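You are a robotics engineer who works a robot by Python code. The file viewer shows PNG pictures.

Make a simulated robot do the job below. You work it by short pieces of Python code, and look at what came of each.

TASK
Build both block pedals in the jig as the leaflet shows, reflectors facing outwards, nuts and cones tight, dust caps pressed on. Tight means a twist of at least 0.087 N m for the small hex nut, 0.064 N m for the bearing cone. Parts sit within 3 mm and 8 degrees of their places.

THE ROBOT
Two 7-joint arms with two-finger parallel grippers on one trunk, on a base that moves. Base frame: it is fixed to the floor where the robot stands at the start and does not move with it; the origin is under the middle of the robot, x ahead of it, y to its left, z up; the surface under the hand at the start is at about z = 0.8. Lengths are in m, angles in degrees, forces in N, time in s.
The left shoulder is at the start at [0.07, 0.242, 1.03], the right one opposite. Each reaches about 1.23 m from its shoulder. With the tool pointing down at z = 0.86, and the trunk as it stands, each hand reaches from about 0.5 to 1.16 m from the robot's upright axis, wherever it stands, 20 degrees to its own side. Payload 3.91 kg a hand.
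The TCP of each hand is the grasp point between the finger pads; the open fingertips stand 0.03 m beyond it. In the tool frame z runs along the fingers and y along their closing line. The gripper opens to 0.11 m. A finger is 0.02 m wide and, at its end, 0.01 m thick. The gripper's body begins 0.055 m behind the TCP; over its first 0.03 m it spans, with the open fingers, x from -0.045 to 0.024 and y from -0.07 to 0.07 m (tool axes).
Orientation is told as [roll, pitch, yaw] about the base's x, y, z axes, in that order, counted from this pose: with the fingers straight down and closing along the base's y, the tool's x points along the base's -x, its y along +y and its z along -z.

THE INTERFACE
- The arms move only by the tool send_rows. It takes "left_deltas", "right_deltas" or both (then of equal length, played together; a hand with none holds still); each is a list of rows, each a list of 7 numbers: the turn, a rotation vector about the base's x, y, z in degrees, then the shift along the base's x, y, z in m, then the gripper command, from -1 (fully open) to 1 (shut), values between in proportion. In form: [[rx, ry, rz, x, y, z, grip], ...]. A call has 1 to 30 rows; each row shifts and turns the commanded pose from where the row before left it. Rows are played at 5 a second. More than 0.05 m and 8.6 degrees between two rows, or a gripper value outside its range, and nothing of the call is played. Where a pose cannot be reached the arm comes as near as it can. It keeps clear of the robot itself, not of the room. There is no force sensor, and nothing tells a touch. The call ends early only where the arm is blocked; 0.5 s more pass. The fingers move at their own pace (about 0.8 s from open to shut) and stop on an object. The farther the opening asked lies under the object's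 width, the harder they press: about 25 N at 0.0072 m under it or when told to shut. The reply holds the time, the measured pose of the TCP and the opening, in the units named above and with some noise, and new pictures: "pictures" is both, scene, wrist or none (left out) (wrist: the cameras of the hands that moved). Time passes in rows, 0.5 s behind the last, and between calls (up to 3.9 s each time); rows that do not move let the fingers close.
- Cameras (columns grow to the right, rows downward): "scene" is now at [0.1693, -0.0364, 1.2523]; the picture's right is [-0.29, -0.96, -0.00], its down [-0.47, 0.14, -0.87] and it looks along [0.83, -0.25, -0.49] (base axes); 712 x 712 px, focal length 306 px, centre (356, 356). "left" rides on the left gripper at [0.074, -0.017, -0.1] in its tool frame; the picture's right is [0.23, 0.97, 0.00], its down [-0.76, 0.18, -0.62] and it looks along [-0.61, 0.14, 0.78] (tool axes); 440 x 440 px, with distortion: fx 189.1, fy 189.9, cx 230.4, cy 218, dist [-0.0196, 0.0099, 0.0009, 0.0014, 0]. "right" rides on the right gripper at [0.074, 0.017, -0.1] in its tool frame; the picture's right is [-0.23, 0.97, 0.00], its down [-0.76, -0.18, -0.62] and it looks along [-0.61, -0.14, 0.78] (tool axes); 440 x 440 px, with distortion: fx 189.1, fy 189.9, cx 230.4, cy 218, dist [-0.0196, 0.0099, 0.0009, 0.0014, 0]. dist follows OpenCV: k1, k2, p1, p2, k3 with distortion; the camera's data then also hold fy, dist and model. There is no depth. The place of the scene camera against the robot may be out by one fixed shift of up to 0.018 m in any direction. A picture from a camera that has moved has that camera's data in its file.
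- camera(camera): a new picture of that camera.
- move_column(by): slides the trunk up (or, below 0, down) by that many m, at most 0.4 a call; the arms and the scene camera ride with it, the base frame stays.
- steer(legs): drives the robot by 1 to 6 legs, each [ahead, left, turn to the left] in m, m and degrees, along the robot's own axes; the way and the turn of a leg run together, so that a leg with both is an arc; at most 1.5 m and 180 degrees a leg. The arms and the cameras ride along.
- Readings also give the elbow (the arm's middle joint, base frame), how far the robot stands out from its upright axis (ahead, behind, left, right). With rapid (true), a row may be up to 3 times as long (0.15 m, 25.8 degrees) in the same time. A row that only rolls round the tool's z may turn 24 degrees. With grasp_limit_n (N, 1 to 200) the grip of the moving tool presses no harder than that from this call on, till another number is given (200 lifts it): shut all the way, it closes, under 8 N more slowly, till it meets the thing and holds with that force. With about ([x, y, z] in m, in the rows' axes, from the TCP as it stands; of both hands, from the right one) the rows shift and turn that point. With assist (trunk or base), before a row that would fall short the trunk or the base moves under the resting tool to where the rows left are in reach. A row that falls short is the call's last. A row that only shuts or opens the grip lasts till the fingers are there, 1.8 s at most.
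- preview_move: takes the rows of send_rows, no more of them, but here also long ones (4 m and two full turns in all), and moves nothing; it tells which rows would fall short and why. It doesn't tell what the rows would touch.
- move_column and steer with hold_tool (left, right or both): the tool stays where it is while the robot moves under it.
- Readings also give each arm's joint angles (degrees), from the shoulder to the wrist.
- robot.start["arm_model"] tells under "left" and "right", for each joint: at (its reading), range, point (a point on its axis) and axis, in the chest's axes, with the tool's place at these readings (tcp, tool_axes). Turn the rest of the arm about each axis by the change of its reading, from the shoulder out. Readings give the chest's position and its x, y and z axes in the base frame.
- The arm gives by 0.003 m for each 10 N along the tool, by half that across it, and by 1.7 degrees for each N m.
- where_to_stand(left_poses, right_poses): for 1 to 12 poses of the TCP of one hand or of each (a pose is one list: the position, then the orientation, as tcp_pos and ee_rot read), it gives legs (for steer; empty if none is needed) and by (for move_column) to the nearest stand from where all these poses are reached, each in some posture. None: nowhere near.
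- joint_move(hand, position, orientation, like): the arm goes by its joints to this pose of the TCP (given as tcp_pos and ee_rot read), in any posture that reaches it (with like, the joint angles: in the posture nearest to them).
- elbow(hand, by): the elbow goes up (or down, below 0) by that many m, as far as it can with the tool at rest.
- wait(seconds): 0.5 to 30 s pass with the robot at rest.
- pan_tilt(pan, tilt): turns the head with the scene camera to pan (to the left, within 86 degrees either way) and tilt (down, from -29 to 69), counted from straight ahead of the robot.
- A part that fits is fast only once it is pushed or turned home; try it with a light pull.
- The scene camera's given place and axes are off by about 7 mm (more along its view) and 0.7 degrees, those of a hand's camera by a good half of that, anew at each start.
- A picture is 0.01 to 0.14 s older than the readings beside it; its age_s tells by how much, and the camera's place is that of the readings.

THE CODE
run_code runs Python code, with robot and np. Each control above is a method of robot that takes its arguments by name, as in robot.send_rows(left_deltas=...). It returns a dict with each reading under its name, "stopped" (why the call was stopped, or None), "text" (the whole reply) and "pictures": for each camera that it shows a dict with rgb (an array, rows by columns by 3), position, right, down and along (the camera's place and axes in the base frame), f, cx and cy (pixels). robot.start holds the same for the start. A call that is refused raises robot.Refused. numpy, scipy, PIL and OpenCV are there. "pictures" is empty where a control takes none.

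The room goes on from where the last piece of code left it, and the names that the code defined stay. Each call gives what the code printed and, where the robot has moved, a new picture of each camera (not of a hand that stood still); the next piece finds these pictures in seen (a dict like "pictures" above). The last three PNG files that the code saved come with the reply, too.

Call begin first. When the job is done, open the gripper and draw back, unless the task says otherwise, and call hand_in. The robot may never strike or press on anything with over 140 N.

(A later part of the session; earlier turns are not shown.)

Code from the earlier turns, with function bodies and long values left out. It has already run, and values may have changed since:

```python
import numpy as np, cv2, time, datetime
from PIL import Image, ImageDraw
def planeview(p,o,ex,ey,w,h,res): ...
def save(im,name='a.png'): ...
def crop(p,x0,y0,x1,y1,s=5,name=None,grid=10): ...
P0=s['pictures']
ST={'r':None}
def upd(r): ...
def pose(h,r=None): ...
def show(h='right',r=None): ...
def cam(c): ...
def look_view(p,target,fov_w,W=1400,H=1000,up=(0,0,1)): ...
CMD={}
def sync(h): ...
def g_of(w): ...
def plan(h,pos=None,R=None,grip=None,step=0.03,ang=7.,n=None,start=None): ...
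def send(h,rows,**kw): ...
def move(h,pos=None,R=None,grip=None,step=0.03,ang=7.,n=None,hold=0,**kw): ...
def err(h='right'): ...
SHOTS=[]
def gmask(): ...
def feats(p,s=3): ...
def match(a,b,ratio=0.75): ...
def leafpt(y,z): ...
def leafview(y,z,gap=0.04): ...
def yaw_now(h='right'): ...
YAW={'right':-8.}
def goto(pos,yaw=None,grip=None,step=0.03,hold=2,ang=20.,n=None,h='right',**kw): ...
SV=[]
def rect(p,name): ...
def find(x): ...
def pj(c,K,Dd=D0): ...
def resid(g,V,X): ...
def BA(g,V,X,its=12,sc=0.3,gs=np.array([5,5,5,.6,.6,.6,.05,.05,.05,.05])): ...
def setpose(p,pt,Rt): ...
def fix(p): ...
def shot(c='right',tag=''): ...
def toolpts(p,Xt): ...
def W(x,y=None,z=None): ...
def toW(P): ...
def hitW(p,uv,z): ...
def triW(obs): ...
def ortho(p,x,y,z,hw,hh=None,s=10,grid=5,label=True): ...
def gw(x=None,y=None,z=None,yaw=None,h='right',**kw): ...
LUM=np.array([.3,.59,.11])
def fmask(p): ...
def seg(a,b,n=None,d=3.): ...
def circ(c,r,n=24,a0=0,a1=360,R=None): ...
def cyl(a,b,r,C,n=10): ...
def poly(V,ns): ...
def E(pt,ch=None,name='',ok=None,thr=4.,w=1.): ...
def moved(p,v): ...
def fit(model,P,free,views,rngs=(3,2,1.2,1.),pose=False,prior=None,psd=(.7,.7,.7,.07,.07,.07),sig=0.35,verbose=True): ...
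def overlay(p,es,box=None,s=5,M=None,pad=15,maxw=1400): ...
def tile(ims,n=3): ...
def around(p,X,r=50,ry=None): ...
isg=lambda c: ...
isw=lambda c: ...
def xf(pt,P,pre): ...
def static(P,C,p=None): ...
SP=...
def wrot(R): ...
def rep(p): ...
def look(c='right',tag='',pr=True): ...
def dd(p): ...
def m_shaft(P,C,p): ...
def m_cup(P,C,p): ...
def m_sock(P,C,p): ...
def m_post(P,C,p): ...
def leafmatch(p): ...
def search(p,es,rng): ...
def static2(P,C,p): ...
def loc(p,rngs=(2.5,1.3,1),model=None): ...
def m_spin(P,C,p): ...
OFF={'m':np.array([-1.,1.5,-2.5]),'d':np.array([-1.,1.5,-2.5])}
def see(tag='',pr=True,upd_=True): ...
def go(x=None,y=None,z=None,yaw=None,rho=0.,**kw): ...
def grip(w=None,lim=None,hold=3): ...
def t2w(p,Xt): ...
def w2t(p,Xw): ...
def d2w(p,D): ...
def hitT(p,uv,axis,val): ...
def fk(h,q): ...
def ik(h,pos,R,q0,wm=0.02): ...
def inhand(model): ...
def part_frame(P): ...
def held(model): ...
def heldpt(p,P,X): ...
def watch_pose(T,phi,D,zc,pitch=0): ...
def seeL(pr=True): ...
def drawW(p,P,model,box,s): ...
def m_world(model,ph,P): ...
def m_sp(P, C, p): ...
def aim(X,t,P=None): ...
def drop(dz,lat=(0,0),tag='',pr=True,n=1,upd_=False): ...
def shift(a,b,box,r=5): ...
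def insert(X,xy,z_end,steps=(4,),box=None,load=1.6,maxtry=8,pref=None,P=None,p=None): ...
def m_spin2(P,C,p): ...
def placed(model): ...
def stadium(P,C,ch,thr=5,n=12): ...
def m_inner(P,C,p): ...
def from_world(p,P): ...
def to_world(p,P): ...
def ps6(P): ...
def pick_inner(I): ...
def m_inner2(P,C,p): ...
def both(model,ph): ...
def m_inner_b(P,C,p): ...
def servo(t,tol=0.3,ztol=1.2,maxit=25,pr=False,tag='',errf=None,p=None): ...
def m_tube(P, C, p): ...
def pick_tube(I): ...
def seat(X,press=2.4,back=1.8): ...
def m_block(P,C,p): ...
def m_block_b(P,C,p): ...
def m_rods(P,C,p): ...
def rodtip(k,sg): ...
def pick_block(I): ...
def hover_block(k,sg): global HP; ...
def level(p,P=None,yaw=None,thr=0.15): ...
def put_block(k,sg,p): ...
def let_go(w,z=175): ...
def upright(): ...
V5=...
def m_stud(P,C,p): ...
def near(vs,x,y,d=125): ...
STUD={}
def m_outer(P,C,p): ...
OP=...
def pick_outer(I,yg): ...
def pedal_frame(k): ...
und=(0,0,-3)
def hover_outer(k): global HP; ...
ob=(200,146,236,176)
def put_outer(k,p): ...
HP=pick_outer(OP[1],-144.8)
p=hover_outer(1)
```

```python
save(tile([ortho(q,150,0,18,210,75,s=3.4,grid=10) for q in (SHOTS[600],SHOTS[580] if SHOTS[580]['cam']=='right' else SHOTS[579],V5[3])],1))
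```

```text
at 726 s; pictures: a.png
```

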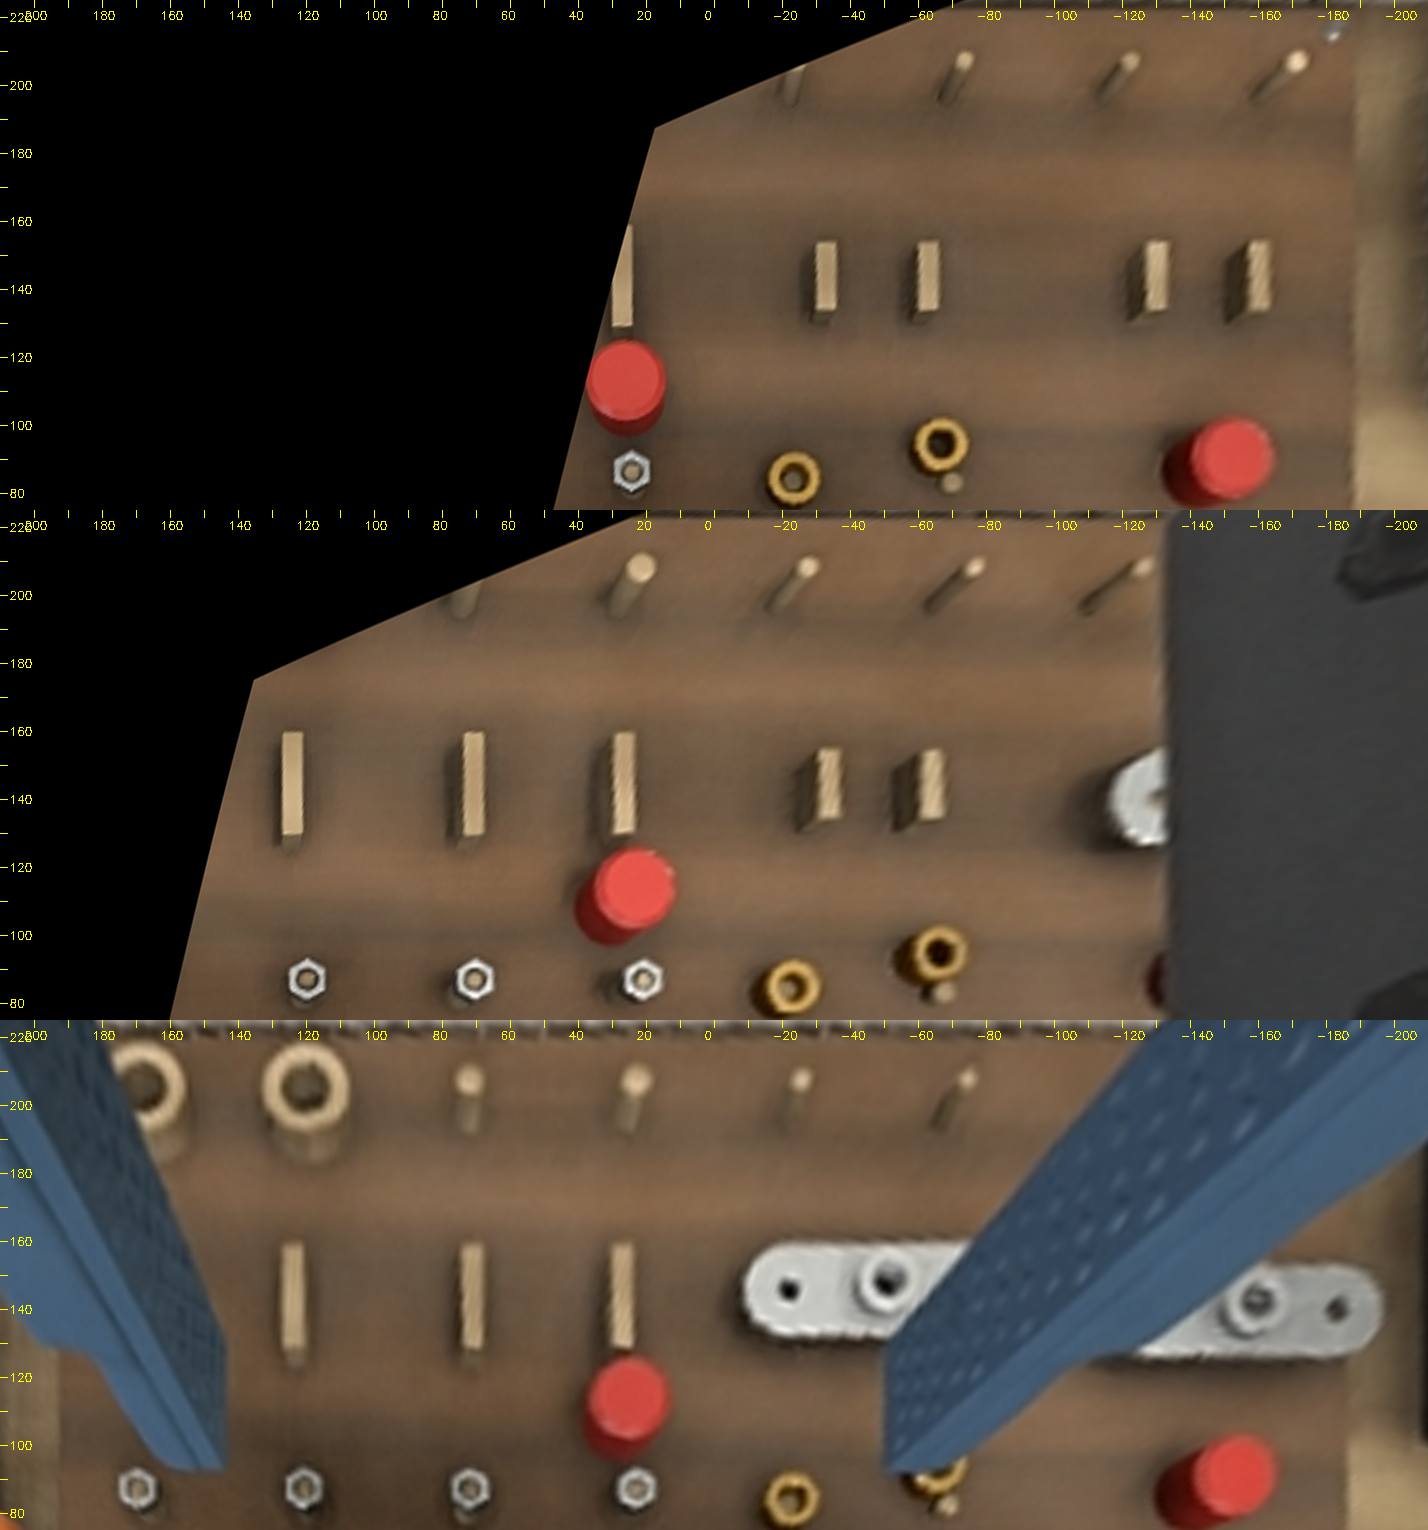

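```python
def m_rails(P,C,p):
    es=[]; ok=lambda a,b:isw(a)&isw(b)
    for yc,d,l in ((144,P['d1'],P['l1']),(48,P['d1'],P['l1']),(-48,P['d2'],P['l2']),(-144,P['d2'],P['l2'])):
        for sg in (1,-1):
            y=yc*P['s']+sg*d+P['y']; w=P['w']; x=P['x']; z=P['z']
            es.append(E(poly([(x-l,y-w,z),(x+l,y-w,z),(x+l,y+w,z),(x-l,y+w,z)],[6,2,6,2]),LUM,ok=ok,thr=8,w=.6))
    for y in (168,120):
        es.append(E(circ((P['cx'],y*P['s']+P['y'],P['cz']),P['cr'],16),-LUM,ok=ok,thr=8,w=.6))
    return es
RP=dict(x=144,y=0,z=18,s=1,d1=22,l1=15,d2=15,l2=10,w=3,cx=204,cz=20,cr=7.6)
vsR=[q for q in V5+[SHOTS[i] for i in (403,404,408,409,459,488,522,524,569,571,592,594)] if q['cam']=='right']
RP=fit(m_rails,RP,[k for k in RP if k!='s'],vsR,rngs=(2,1.2,1))
def static2(P,C,p):
    es=static(P,C,p)+(m_rails(RP,C,p) if p['cam']=='right' else []); X,q=leafmatch(p)
    if len(X):
        for n in ((1,0),(0,1)): es.append(dict(P=X,q=q,n=np.tile(np.array(n,float),(len(X),1)),w=2.))
    return es
print(rep(p)); loc(p); print(rep(p)); print(ps6(to_world(p,HP)))
q=SHOTS[579]; print(rep(q)); loc(q); print(rep(q))
```

```text
x=143.60(0.07) y=0.84(0.04) z=19.15(0.08) d1=21.87(0.04) l1=14.96(0.07) d2=15.60(0.12) l2=9.92(0.10) w=2.95(0.03) cx=205.04(0.12) cz=18.32(0.12) cr=7.39(0.06) | n 966 med 0.23
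id600 cmd [  0.61 -53.36 145.28] tcp [  0.29 -53.48 143.39] d [-0.33 -0.13 -1.89] rot [  0.11   0.12 -90.53] sd [0.17 0.42 0.28] n127 m0.11
id600 cmd [  0.61 -53.36 145.28] tcp [  0.33 -53.66 143.42] d [-0.29 -0.31 -1.86] rot [  0.11   0.14 -90.52] sd [0.16 0.17 0.16] n186 m0.13
[  0.13 -61.61 122.09  -0.07  -0.15  -0.45]
id579 cmd [  1.06  62.65 127.58] tcp [  0.63  61.56 129.85] d [-0.43 -1.09  2.27] rot [ -0.07   0.01 -89.52] sd [0.16 0.15 0.38] n119 m0.12
id579 cmd [  1.06  62.65 127.58] tcp [  0.55  61.45 129.55] d [-0.51 -1.2   1.97] rot [ -0.07   0.02 -89.55] sd [0.15 0.13 0.17] n187 m0.16
at 726 s; pictures: none, as the robot has not moved
```

```python
def m_rails(P,C,p):
    es=[]; ok=lambda a,b:isw(a)&isw(b)
    for i in range(8):
        y=P['y%d'%i]; w=P['w']; x=P['x']; z=P['z']; l=P['l1'] if i<4 else P['l2']
        es.append(E(poly([(x-l,y-w,z),(x+l,y-w,z),(x+l,y+w,z),(x-l,y+w,z)],[6,2,6,2]),LUM,ok=ok,thr=8,w=.6))
    for y in (P['c0'],P['c1']):
        es.append(E(circ((P['cx'],y,P['cz']),P['cr'],16),-LUM,ok=ok,thr=8,w=.6))
    return es
RP=dict(x=144,z=18,l1=15,l2=10,w=3,cx=204,cz=20,cr=7.6,c0=168,c1=120,**{'y%d'%i:y for i,y in enumerate((168,124,71,26.5,-33,-63,-129,-159))})
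vsR=[q for q in V5+[SHOTS[i] for i in (403,404,408,409,459,488,522,524,569,571,592,594,285,325,343,567)] if q['cam']=='right']
RP=fit(m_rails,RP,list(RP),vsR,rngs=(2.5,1.5,1,1))
print(rep(p)); loc(p); print(rep(p)); print(ps6(to_world(p,HP)))
c,rz=pedal_frame(1)
p=servo((0,0,0),0.4,1.0,errf=aim(und,(c[0],c[1],120)),p=p)
ob=(202,158,238,168)
p,ok=put_outer(1,p)
```

```text
x=144.01(0.04) z=18.13(0.06) l1=14.95(0.04) l2=9.84(0.10) w=2.94(0.02) cx=204.07(0.11) cz=19.47(0.17) cr=7.43(0.04) c0=167.85(0.12) c1=119.89(0.10) y0=167.88(0.07) y1=123.98(0.04) y2=70.98(0.04) y3=26.98(0.03) y4=-33.32(0.13) y5=-63.10(0.06) y6=-130.04(0.11) y7=-160.14(0.18) | n 1323 med 0.12
id600 cmd [  0.61 -53.36 145.28] tcp [  0.33 -53.66 143.42] d [-0.29 -0.31 -1.86] rot [  0.11   0.14 -90.52] sd [0.16 0.17 0.16] n186 m0.13
id600 cmd [  0.61 -53.36 145.28] tcp [  0.3  -53.73 143.42] d [-0.31 -0.37 -1.85] rot [  0.12   0.15 -90.53] sd [0.16 0.17 0.16] n201 m0.11
[  0.11 -61.68 122.1   -0.06  -0.16  -0.46]
servo it 5 err [-0.11 -0.14  0.04] id606 cmd [ -0.05 -53.17 146.39] tcp [  0.32 -53.14 144.28] d [ 0.38  0.03 -2.11] rot [  0.13   0.14 -90.52] sd [0.16 0.17 0.15] n203 m0.08
   at [  0.14 -61.09 119.96] lag -0.16 slip (array([0., 0.]), 0.99)
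   at [  0.02 -61.11 116.89] lag -0.03 slip (array([-0.125,  0.125]), 0.98)
   at [ -0.35 -61.32 113.24] lag -0.17 slip (array([-0.125,  0.125]), 0.96)
   at [  0.38 -61.23 110.95] lag 0.54 slip (array([-0.125,  0.25 ]), 0.9)
   at [ -0.85 -61.79 107.71] lag 0.29 slip (array([-0.125,  0.25 ]), 0.88)
   at [  0.11 -61.64 104.89] lag 0.47 slip (array([-0.125,  0.25 ]), 0.85)
   at [ -0.02 -61.84 104.35] lag 1.24 slip (array([-0.125,  0.25 ]), 0.82)
at 732 s; pictures: scene, right, a.png
```

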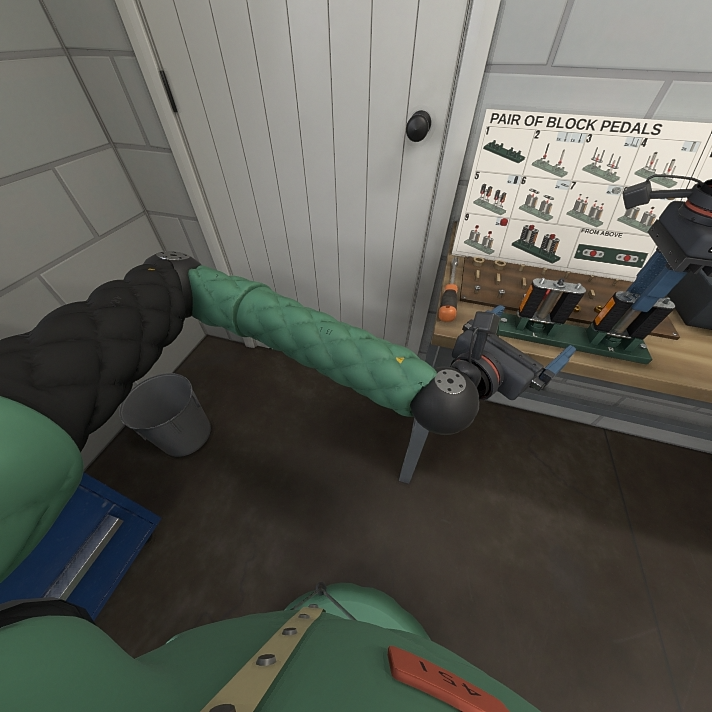

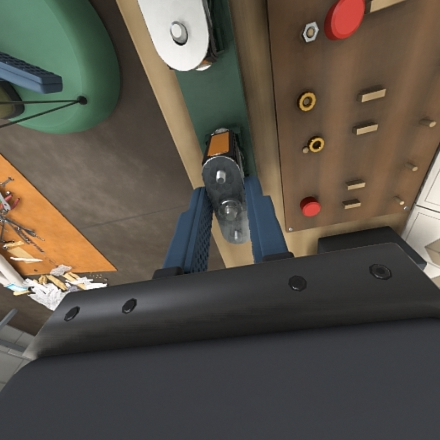

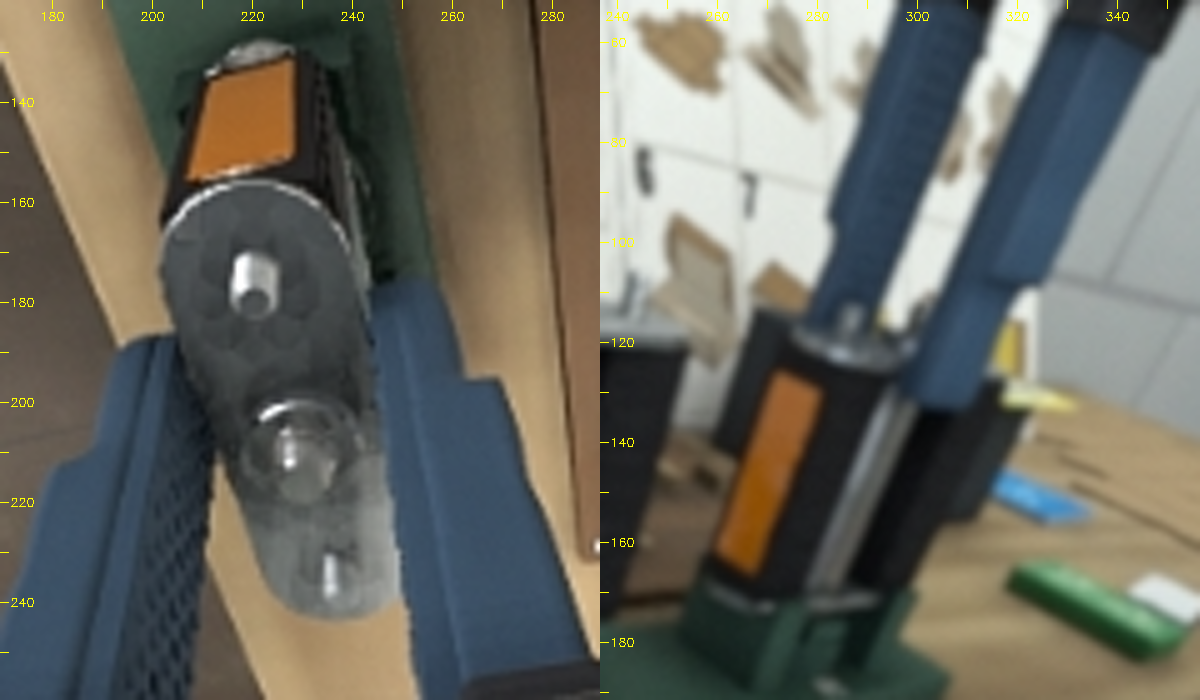

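```python
p=seat(und,1.3,2.0); let_go(36,160); grip(80)
V6=[]
for a in [(0,-40,155,-90),(0,80,155,-90),(0,62,155,0),(45,62,155,0),(45,-62,155,0),(0,-62,155,0),(0,-80,155,90),(0,40,155,90)]:
    go(*a); V6.append(see(pr=False))
save(tile([crop(q,*around(q,(0,y,108),55),4) for q,y in zip(V6,(-62,62,62,62,-62,-62,-62,62))],3))
V7=[]
go(120,100,170,0,hold=0)
for a in [(130,150,95,0),(130,50,95,0),(130,-50,95,0),(130,-140,95,0),(150,-20,85,-90),(150,110,85,-90)]:
    go(*a); V7.append(see(pr=False))
save(tile([crop(q,*around(q,(88,y,18),75),3) for q,y in zip(V7,(145,50,-48,-140,-45,96))],3),'b.png')
```

```text
pressed [ -0.17 -61.65 104.26] lag 2.43
eased [ -0.01 -61.83 104.31] lag 0.50
opening 36.4
opening 80.0
at 763 s; pictures: scene, right, left, a.png, b.png
```

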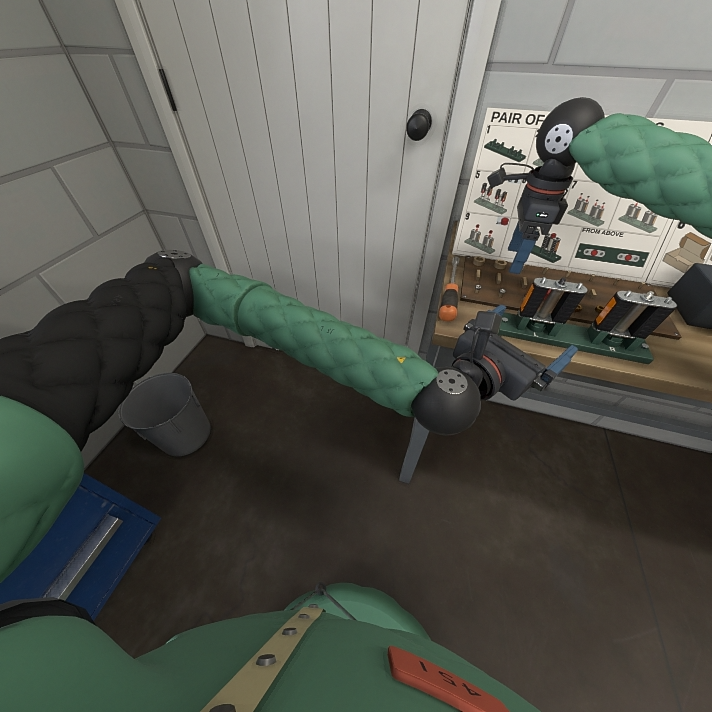

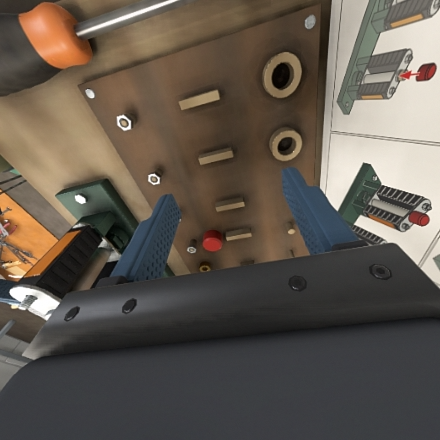

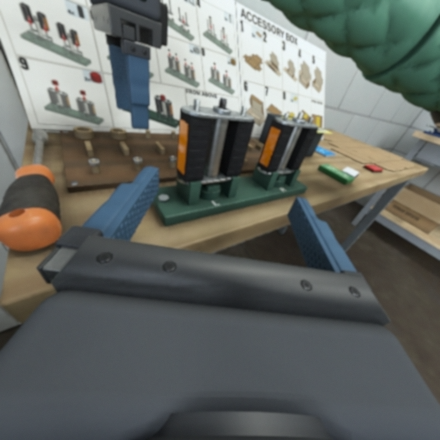

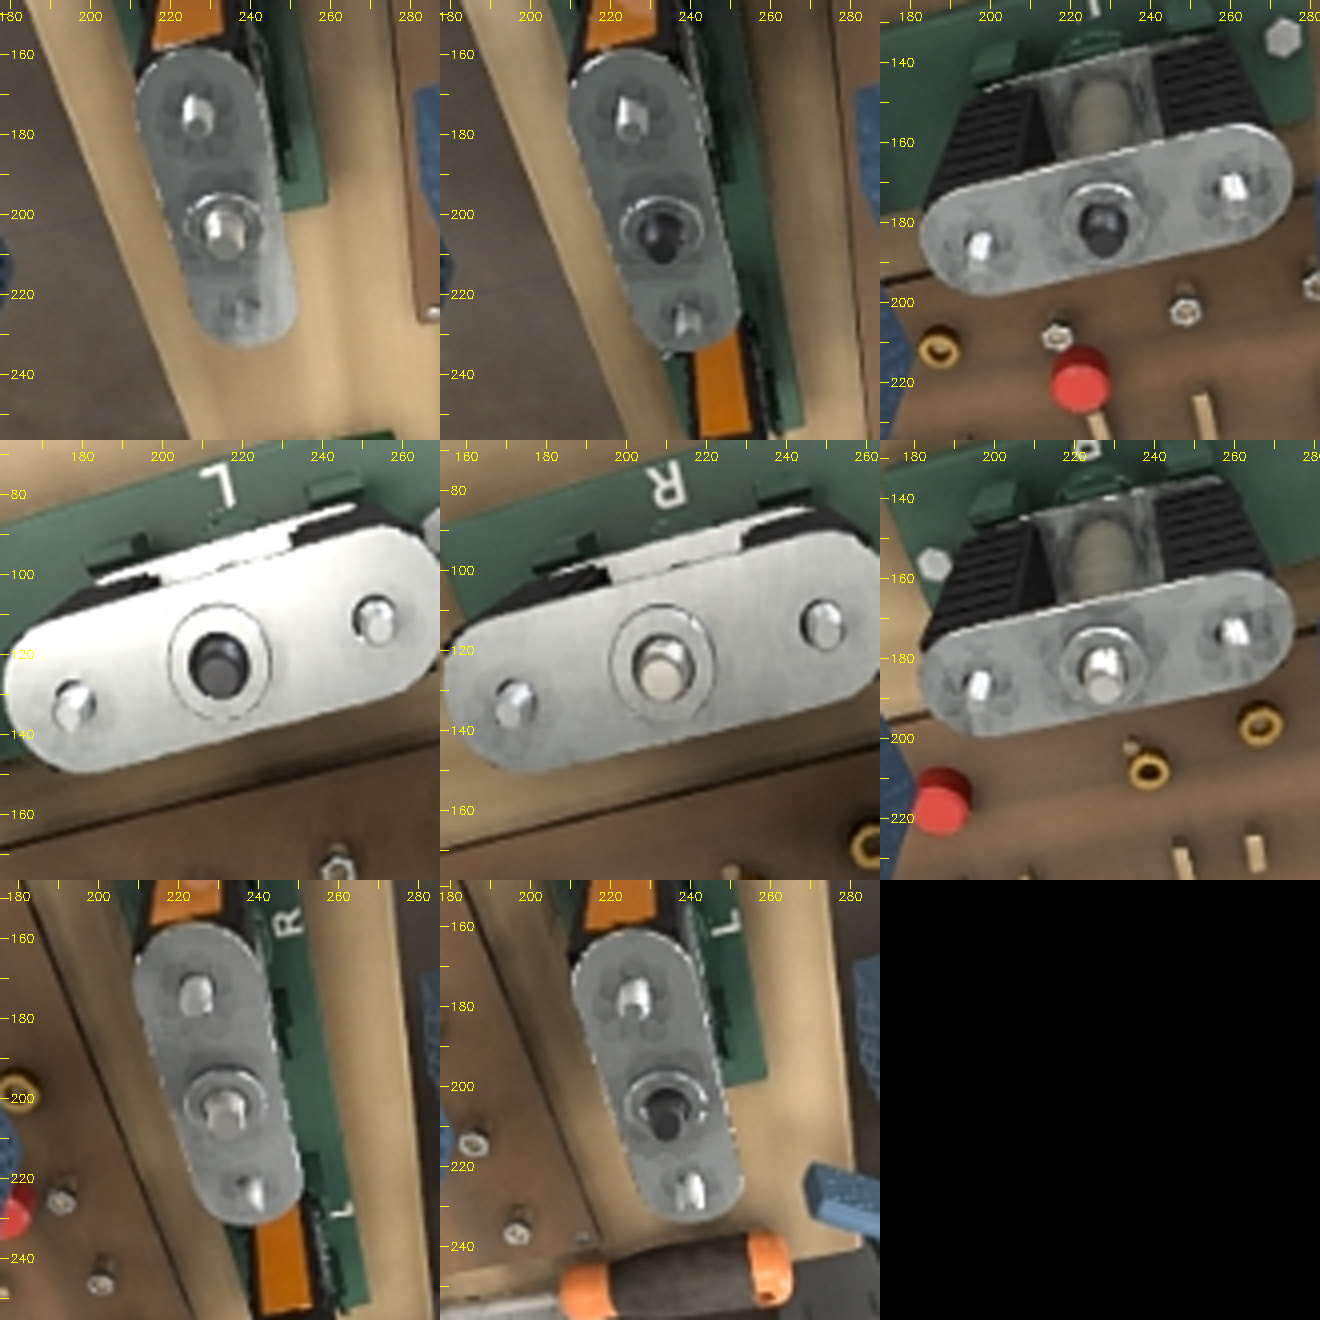

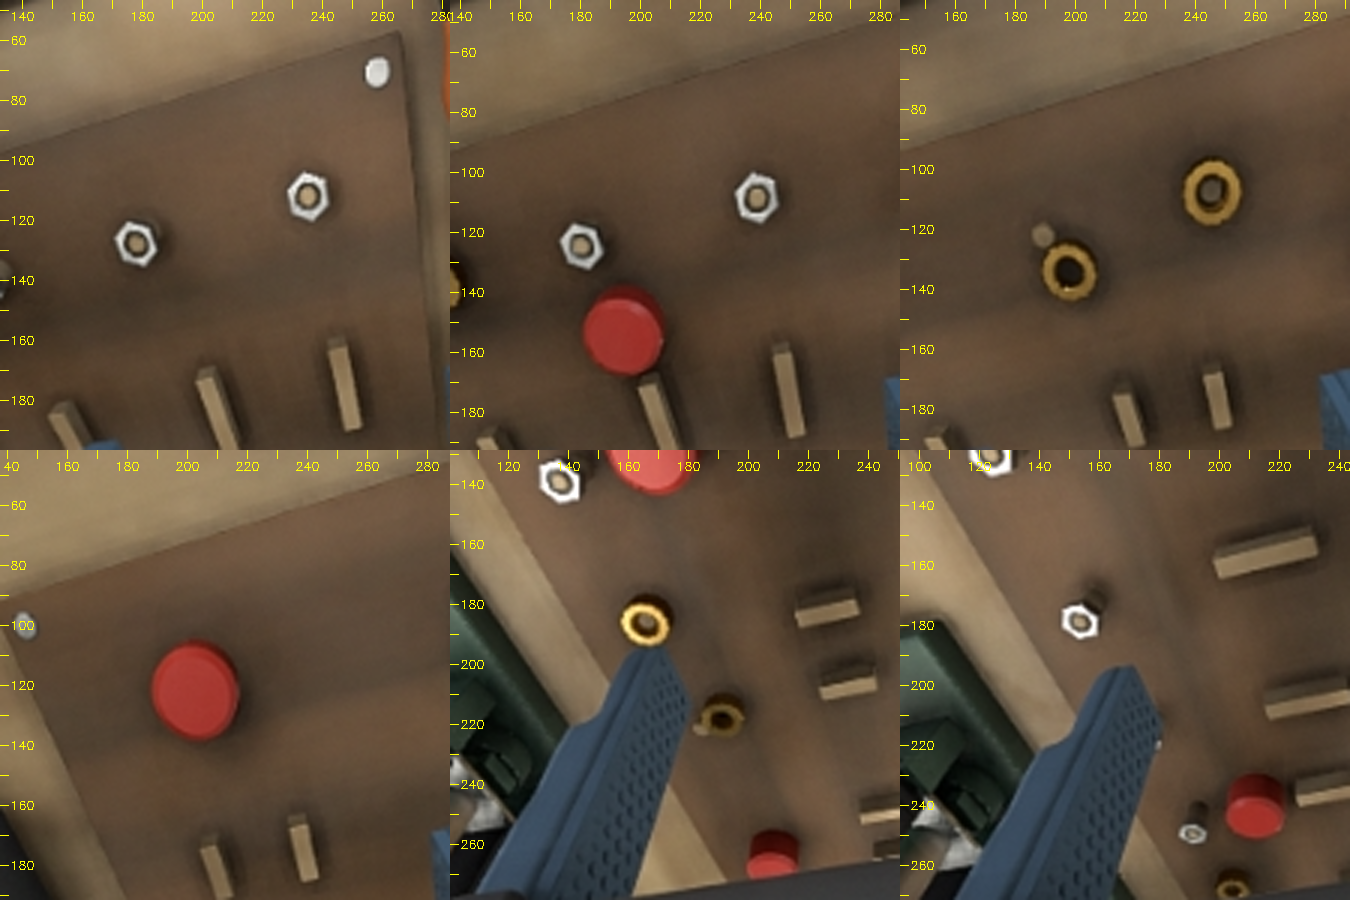

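```python
def m_top(P,C,p):
    es=stadium(P,C,None); 
    es.append(E(circ((0,0,P['hb']),P['rb'],20),None,thr=3,w=.3))
    return es
TOP=[]
for k in (0,1):
    c,rz=pedal_frame(k)
    TOP.append(fit(placed(m_top),{**OP[0],'x':c[0],'y':c[1],'z':107,'rz':rz,'rb':8.5,'hb':4},['x','y','z','rx','ry','rz','rb','hb'],near(V6,*c),rngs=(1.5,1,1)))
for key in [(0,1),(0,-1),(1,1),(1,-1),(0,0),(1,0)]:
    S_=STUD[key]; n_=fit(m_stud,{**S_,'ch':None,'zb':107 if key[1] else 111,'wb':.5},['x','y','t'],near(V6,S_['x'],S_['y']),rngs=(1.2,1,1),prior=dict(x=.4,y=.4,t=.3)); print('  was',round(S_['x'],2),round(S_['y'],2))
def hexv(r,z,a=0): t=np.radians(np.arange(6)*60+a); return np.c_[np.cos(t)*r,np.sin(t)*r,np.full(6,z)]
def m_nut(P,C,p):   # origin: middle of the top face
    X,T_=poly(hexv(P['af']/np.sqrt(3),0),4); nrm=np.c_[T_[:,1],-T_[:,0],0*T_[:,0]]; fac=((C-X)*nrm).sum(1)>0
    return [E((X,T_),LUM,thr=6,w=np.where(fac,.3,1.)),E(circ((0,0,0),P['ri'],14),-LUM,thr=6)]
vsN=V7+V6+[SV[i] for i in (1,2,3,7,14,15)]
NUT=[fit(placed(m_nut),dict(x=84,y=y,z=22.5,rx=0,ry=0,rz=0,af=10,ri=3.2),['x','y','z','rz','af','ri'],near(vsN,84,y,110),rngs=(2,1.2,1)) for y in (168,120,72,24)]
YEL=np.array([.6,.6,-1.])
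def m_cone(P,C,p):
    az=np.degrees(np.arctan2(C[1],C[0]))
    return [E(circ((0,0,0),P['r'],16,az+90,az+270),YEL,thr=5),E(circ((0,0,0),P['r'],12,az-80,az+80),LUM,thr=5,w=.3),E(circ((0,0,0),P['ri'],14),-YEL,thr=5)]
CONE=[fit(placed(m_cone),dict(x=x,y=y,z=16,rx=0,ry=0,rz=0,r=7.3,ri=4.3),['x','y','z','r','ri'],near(vsN,x,y,120),rngs=(2,1.2,1)) for x,y in ((84,-24),(94,-67.5))]
RED=np.array([1.,-1,-.3])
def m_cap(P,C,p):
    az=np.degrees(np.arctan2(C[1],C[0])); s1,s2=cyl((0,0,-P['h']+1),(0,0,-1.5),P['r'],C,4)
    return [E(circ((0,0,0),P['r']-P['c'],16,az+110,az+250),RED,thr=8),E(circ((0,0,-P['h']),P['r'],16,az-70,az+70),RED,thr=6),E(s1,RED,thr=8),E(s2,RED,thr=8)]
CAP=[fit(placed(m_cap),dict(x=x,y=y,z=22,rx=0,ry=0,rz=0,r=10.7,h=14,c=.3),['x','y','z','r','h'],near(vsN,x,y,170),rngs=(3,2,1.2,1)) for x,y in ((110,26.5),(87.5,-148))]
q=SHOTS[158]
save(np.vstack([crop(q,70,140,290,180,6),crop(SHOTS[1],0,0,220,40,6),crop(P0['scene'],310,378,420,408,12)]))
```

```text
x=-0.14(0.03) y=61.44(0.05) z=105.82(0.09) rx=-0.10(0.18) ry=-0.23(0.46) rz=0.55(0.08) rb=8.42(0.07) hb=4.64(0.22) | n [47, 91, 90, 91, 65, 91] med 0.23
x=-0.07(0.04) y=-62.04(0.06) z=105.85(0.10) rx=-0.36(0.20) ry=-0.41(0.54) rz=-0.90(0.09) rb=8.66(0.09) hb=3.64(0.35) | n [90, 92, 90, 86, 50] med 0.29
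x=-0.29(0.06) y=88.21(0.06) t=114.45(0.15) | n [0, 26, 24, 28, 26] med 0.28
  was -0.32 88.49
x=0.52(0.04) y=34.88(0.04) t=113.53(0.12) | n [28, 23, 25, 28, 22, 25, 25] med 0.35
  was 0.33 34.48
x=0.38(0.04) y=-34.64(0.04) t=113.82(0.12) | n [28, 28, 28, 27, 25, 28] med 0.29
  was 0.36 -34.24
x=-0.26(0.05) y=-88.35(0.08) t=114.54(0.17) | n [27, 28, 23, 23, 0] med 0.23
  was -0.29 -88.22
x=0.19(0.04) y=61.91(0.05) t=117.40(0.09) | n [13, 25, 24, 25, 22, 28] med 0.36
  was 0.05 61.9
x=-0.14(0.05) y=-61.97(0.05) t=117.32(0.12) | n [27, 28, 27, 28, 14] med 0.33
  was 0.06 -61.75
x=85.05(0.03) y=167.98(0.04) z=22.70(0.09) rz=-0.31(1.12) af=10.02(0.07) ri=3.37(0.03) | n [38, 38, 38, 38, 38, 22] med 0.12
x=85.07(0.04) y=119.92(0.04) z=22.83(0.11) rz=0.10(1.19) af=10.04(0.07) ri=3.37(0.04) | n [38, 38, 0, 38, 38, 38, 38] med 0.12
x=85.14(0.03) y=71.94(0.03) z=22.99(0.07) rz=0.35(0.93) af=10.08(0.06) ri=3.38(0.03) | n 342 med 0.11
x=85.20(0.03) y=23.95(0.03) z=23.04(0.09) rz=-0.10(0.96) af=10.09(0.06) ri=3.36(0.03) | n 340 med 0.10
x=85.31(0.03) y=-24.08(0.03) z=15.94(0.08) r=7.42(0.03) ri=4.37(0.03) | n 460 med 0.14
x=95.43(0.04) y=-67.64(0.03) z=15.72(0.13) r=7.44(0.04) ri=4.28(0.04) | n [42, 42, 42, 42, 42, 42, 42] med 0.12
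x=111.70(0.03) y=25.76(0.03) z=22.73(0.09) r=11.35(0.03) h=14.15(0.16) | n 630 med 0.20
x=89.42(0.03) y=-149.40(0.05) z=22.65(0.14) r=11.35(0.04) h=14.59(0.23) | n 303 med 0.14
at 763 s; pictures: a.png
```

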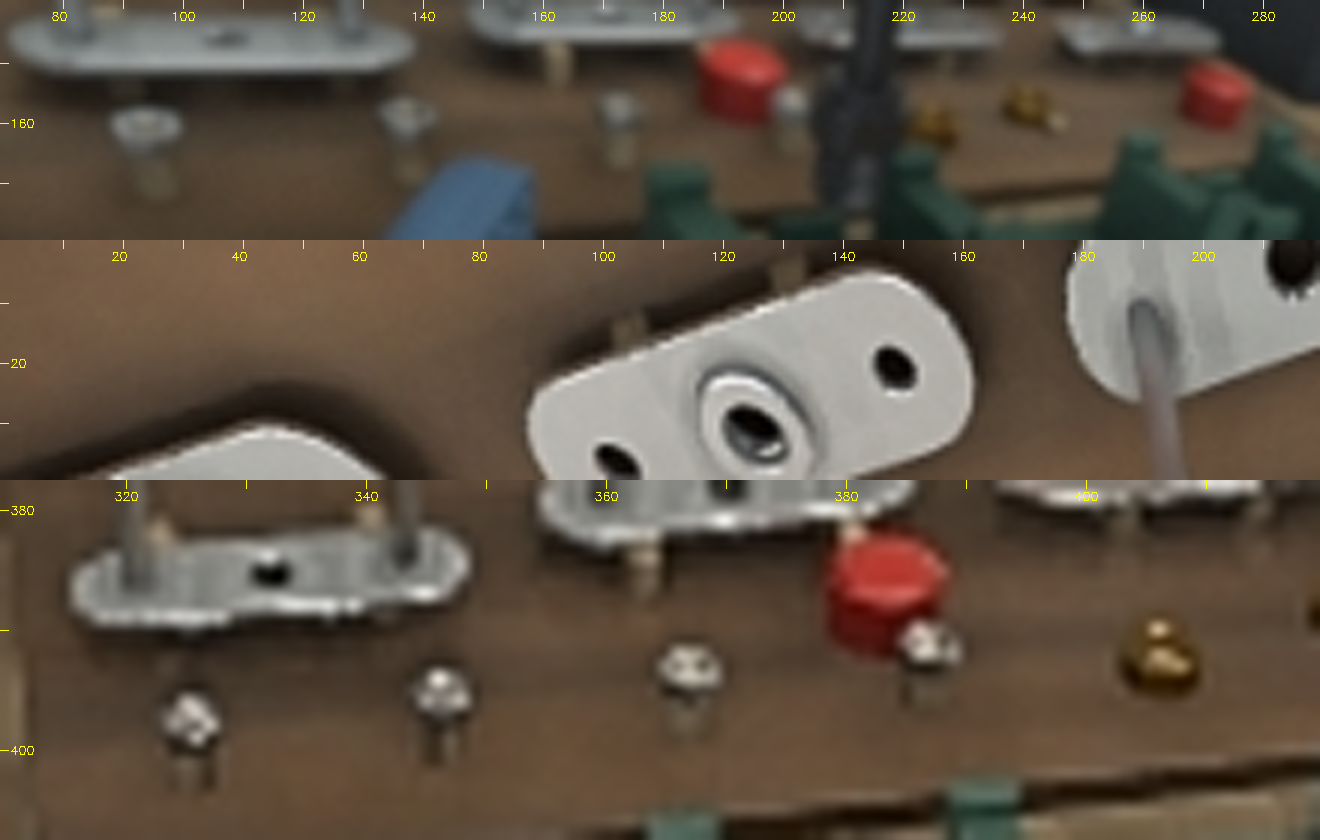

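```python
go(112,146,85,0,grip=g_of(0.016)); p=see(); go(z=46,step=0.008); p=servo((112,146,42),1.0,0.8)
for i in range(7):
    p=drop(1.25)
    if dd(p)[2]-OFF['m'][2]>2.0: break
print(ST['r']['right_tcp_pos'])
p=drop(-1.3); pT=p
go(z=60,step=0.005); p=see()
crop(pT,180,150,280,240,8,'a.png');
```

```text
id630 cmd [112.27 147.14  88.13] tcp [110.29 145.78  85.96] d [-1.98 -1.36 -2.17] rot [0.1  0.15 0.15] sd [0.12 0.08 0.13] n197 m0.15
servo it 1 err [ 0.08 -0.23 -0.2 ] id632 cmd [113.81 146.83  44.68] tcp [111.92 146.23  42.2 ] d [-1.89 -0.6  -2.48] rot [ 0.1   0.19 -0.01] sd [0.11 0.09 0.15] n96 m0.12
id633 cmd [113.81 146.83  43.43] tcp [111.77 146.32  41.65] d [-2.03 -0.51 -1.78] rot [ 0.1   0.09 -0.01] sd [0.11 0.09 0.15] n95 m0.11
id634 cmd [113.81 146.83  42.18] tcp [111.73 147.34  40.64] d [-2.07  0.5  -1.53] rot [ 0.1   0.09 -0.02] sd [0.11 0.09 0.15] n93 m0.12
id635 cmd [113.81 146.83  40.93] tcp [111.97 147.42  39.61] d [-1.84  0.59 -1.32] rot [ 0.1   0.09 -0.03] sd [0.11 0.08 0.14] n93 m0.09
id636 cmd [113.81 146.83  39.68] tcp [112.73 147.56  37.73] d [-1.08  0.73 -1.94] rot [ 0.09  0.19 -0.01] sd [0.11 0.09 0.14] n95 m0.12
id637 cmd [113.81 146.83  38.43] tcp [112.69 146.85  37.68] d [-1.11  0.01 -0.75] rot [ 0.1   0.09 -0.01] sd [0.11 0.09 0.14] n95 m0.12
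id638 cmd [113.81 146.83  37.18] tcp [112.65 146.95  37.62] d [-1.15  0.12  0.44] rot [ 0.02 -0.01 -0.02] sd [0.11 0.09 0.14] n96 m0.10
[0.7638, -0.1764, 0.8377]
id639 cmd [113.81 146.83  38.48] tcp [112.83 146.22  37.67] d [-0.97 -0.61 -0.81] rot [ 0.09  0.09 -0.02] sd [0.11 0.08 0.14] n99 m0.11
id640 cmd [113.81 146.83  62.61] tcp [112.17 146.45  61.41] d [-1.64 -0.38 -1.2 ] rot [ 0.09  0.1  -0.04] sd [0.1  0.08 0.13] n117 m0.10
at 774 s; pictures: scene, right, left, a.png
```

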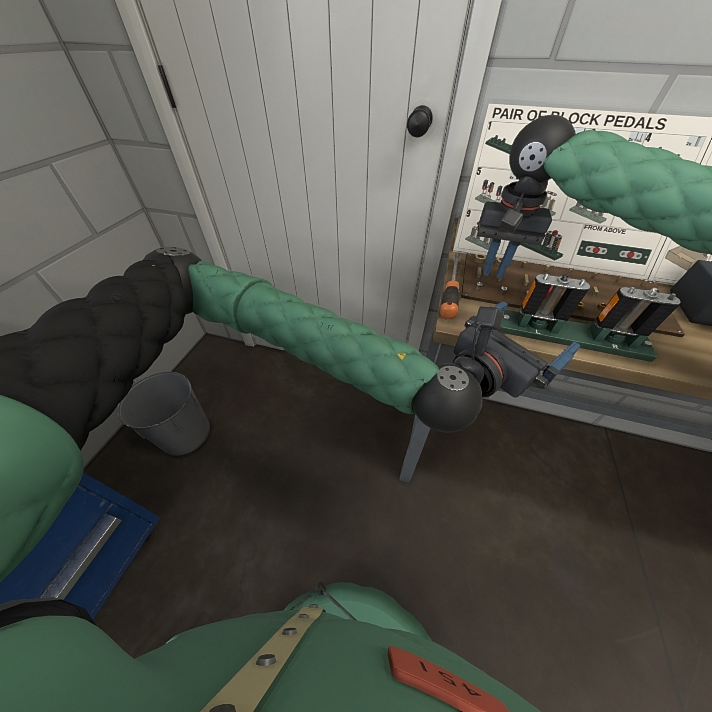

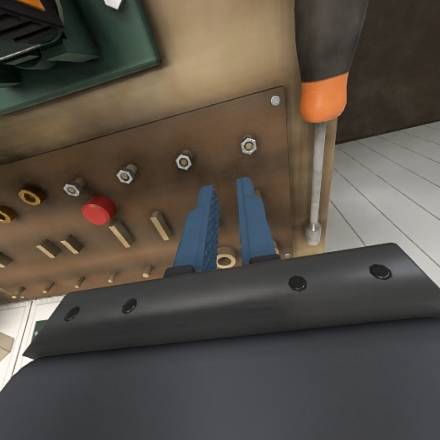

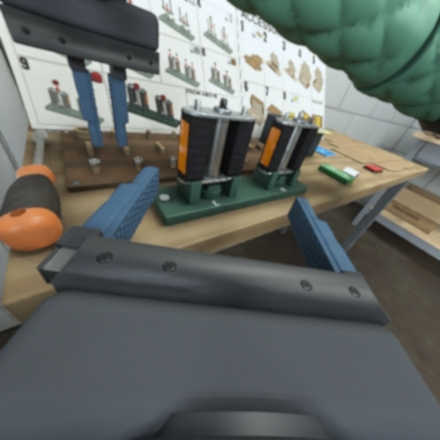

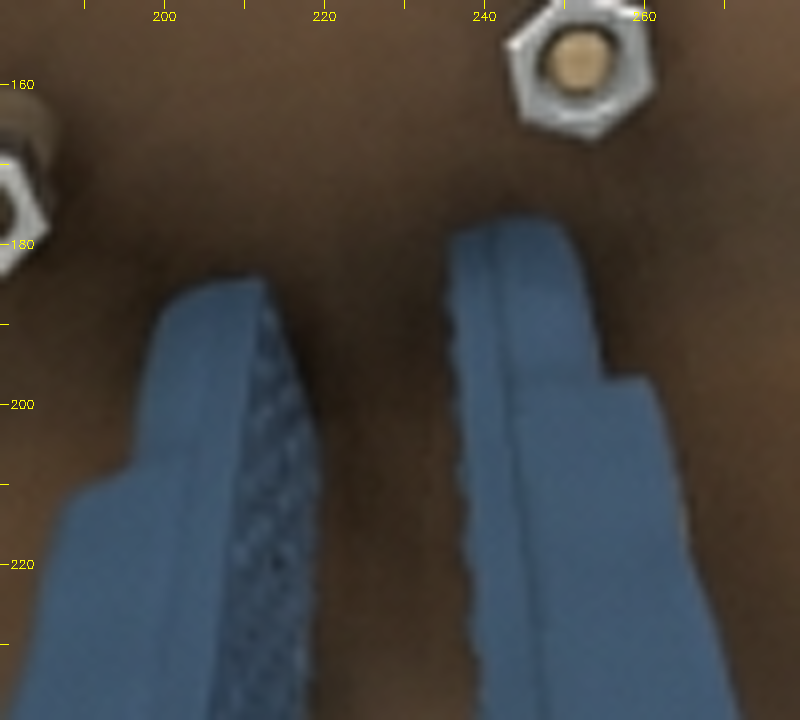

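```python
TIP=29.7
def pick_small(I,model,w_open,ztcp,lim=200,ztol=0.45,yaw=180):
    go(z=175,hold=0); go(I['x'],I['y'],175,yaw,grip=g_of(w_open/1000),hold=0); go(z=ztcp+22,step=0.015); p=servo((I['x'],I['y']-.3,ztcp+20),1.0,1.5)
    I=fit(placed(model),I,['x','y'],[p],rngs=(1.5,1))
    go(z=ztcp,step=0.004); p=servo((I['x'],I['y']-.3,ztcp),0.5,ztol,maxit=30)
    grip(None,lim); p1=see(); H=from_world(p1,I); print('from pick',ps6(H))
    go(z=ztcp+22,step=0.002); p2=see(); print(ST['r']['right_opening'])
    H=fit(held(model),H,['x','y'],[p2],rngs=(2,1.2,1))
    save(tile([crop(p,195,145,260,225,7),crop(p1,195,145,260,225,7),overlay(p2,held(model)(H,None,p2),[195,145,260,225],7)]))
    return H,p2
HP,p2=pick_small({**NUT[0],'z':23,'rz':0},m_nut,19,18+0.6+TIP)
```

```text
servo it 1 err [0.27 0.22 0.48] id642 cmd [ 87.08 169.11  70.09] tcp [ 84.78 167.47  67.82] d [-2.3  -1.64 -2.28] rot [ -0.17  -0.1  179.96] sd [0.1  0.07 0.14] n162 m0.22
x=85.01(0.10) y=167.92(0.10) | n [35] med 0.12
servo it 4 err [0.36 0.16 0.02] id647 cmd [ 87.42 168.38  50.14] tcp [ 84.65 167.46  48.28] d [-2.77 -0.92 -1.86] rot [ -0.18  -0.08 179.93] sd [0.09 0.07 0.14] n124 m0.30
opening 9.2
id648 cmd [ 87.42 168.38  50.14] tcp [ 84.56 167.35  48.62] d [-2.85 -1.03 -1.53] rot [ -0.19  -0.19 179.93] sd [0.09 0.07 0.14] n125 m0.32
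from pick [  -0.53   -0.49  -25.62   -0.3     0.3  -179.93]
id649 cmd [ 87.42 168.38  72.05] tcp [ 86.37 168.    70.4 ] d [-1.05 -0.38 -1.65] rot [ -0.19  -0.18 179.94] sd [0.1  0.07 0.15] n162 m0.19
0.0092
x=-0.64(0.18) y=0.33(0.31) | n [13] med 0.30
at 791 s; pictures: scene, right, a.png
```

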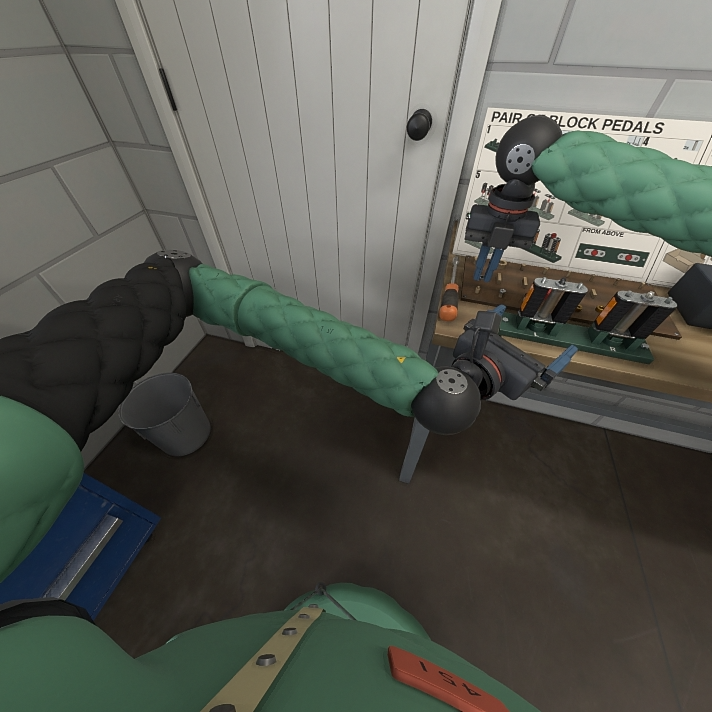

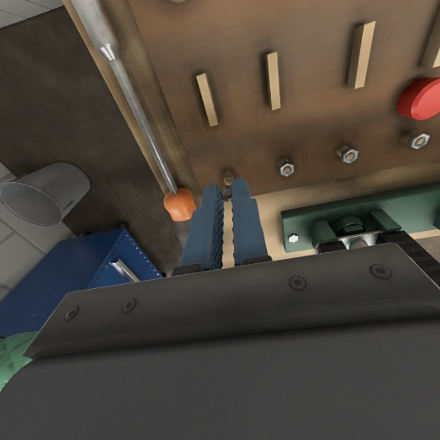

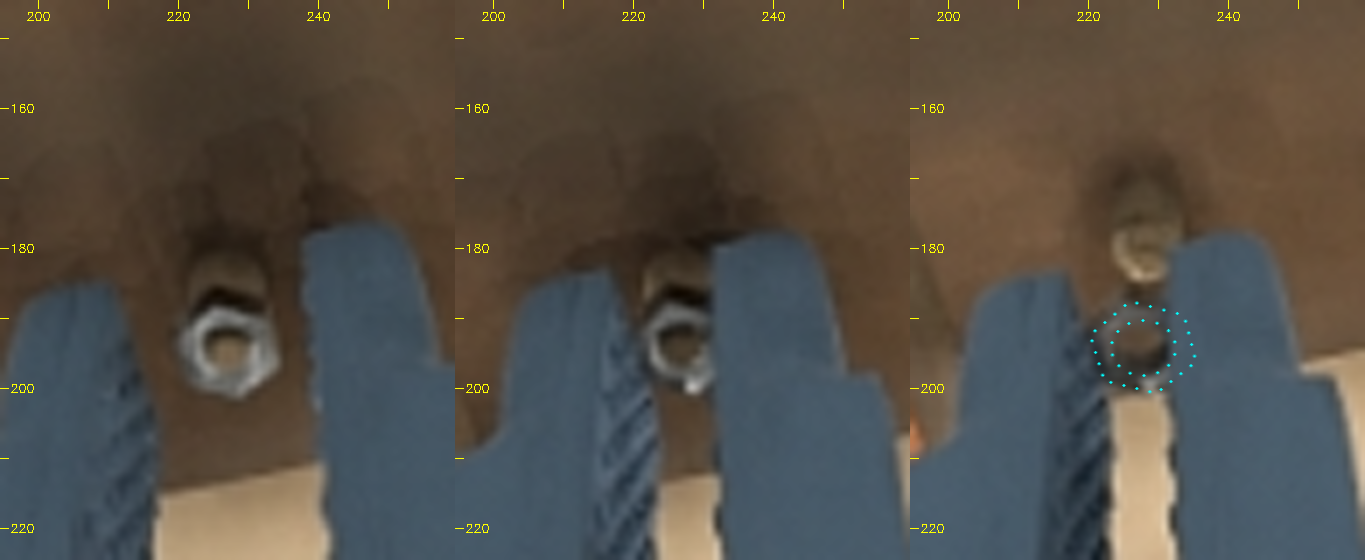

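```python
HP.update(x=-0.55,y=-0.35,rx=0,ry=0,rz=180)
for key,xy in {(0,1):(-0.35,88.35),(0,-1):(0.3,34.55),(1,1):(0.35,-34.9),(1,-1):(-0.35,-88.7),(0,0):(0.1,61.9),(1,0):(-0.05,-61.9)}.items(): STUD[key].update(x=xy[0],y=xy[1])
nb=(0,0,-5)
S_=STUD[0,1]
go(z=175,step=0.015,hold=0); go(S_['x'],S_['y'],175,210); show()
p=servo((0,0,0),1.0,1.2,errf=aim(nb,(S_['x'],S_['y'],128))); pl=seeL()
es=static2(SP,toW(p['position']),p)
save(overlay(p,[e for e in es],[0,0,440,290],3,search(p,es,1)),'b.png')
save(np.hstack([overlay(p,held(m_nut)(HP,None,p)+m_stud({**S_,'zb':107},toW(p['position']),p)+placed(m_top)(TOP[0],toW(p['position']),p),[185,140,270,225],7),crop(pl,160,55,245,140,7)]))
```

```text
right [0.6443, -0.2197, 0.9772] [0.0, -0.2, -156.3] open 0.0092 j [90.6, 53.0, -73.4, 120.3, 98.8, -104.5, -135.3] t 794.2
servo it 2 err [0.11 0.79 1.06] id652 cmd [  0.85  88.45 158.14] tcp [ -0.67  86.95 157.56] d [-1.52 -1.5  -0.59] rot [  -0.13   -0.12 -149.82] sd [0.19 0.16 0.17] n218 m0.16
L id653 cmd [-91.67 105.43  61.  ] tcp [-91.99 105.35  61.44] d [-0.32 -0.08  0.44] rot [-45.53  89.85  99.78] sd [0.22 0.2  0.23] n240 m0.28
at 796 s; pictures: scene, right, b.png, a.png
```

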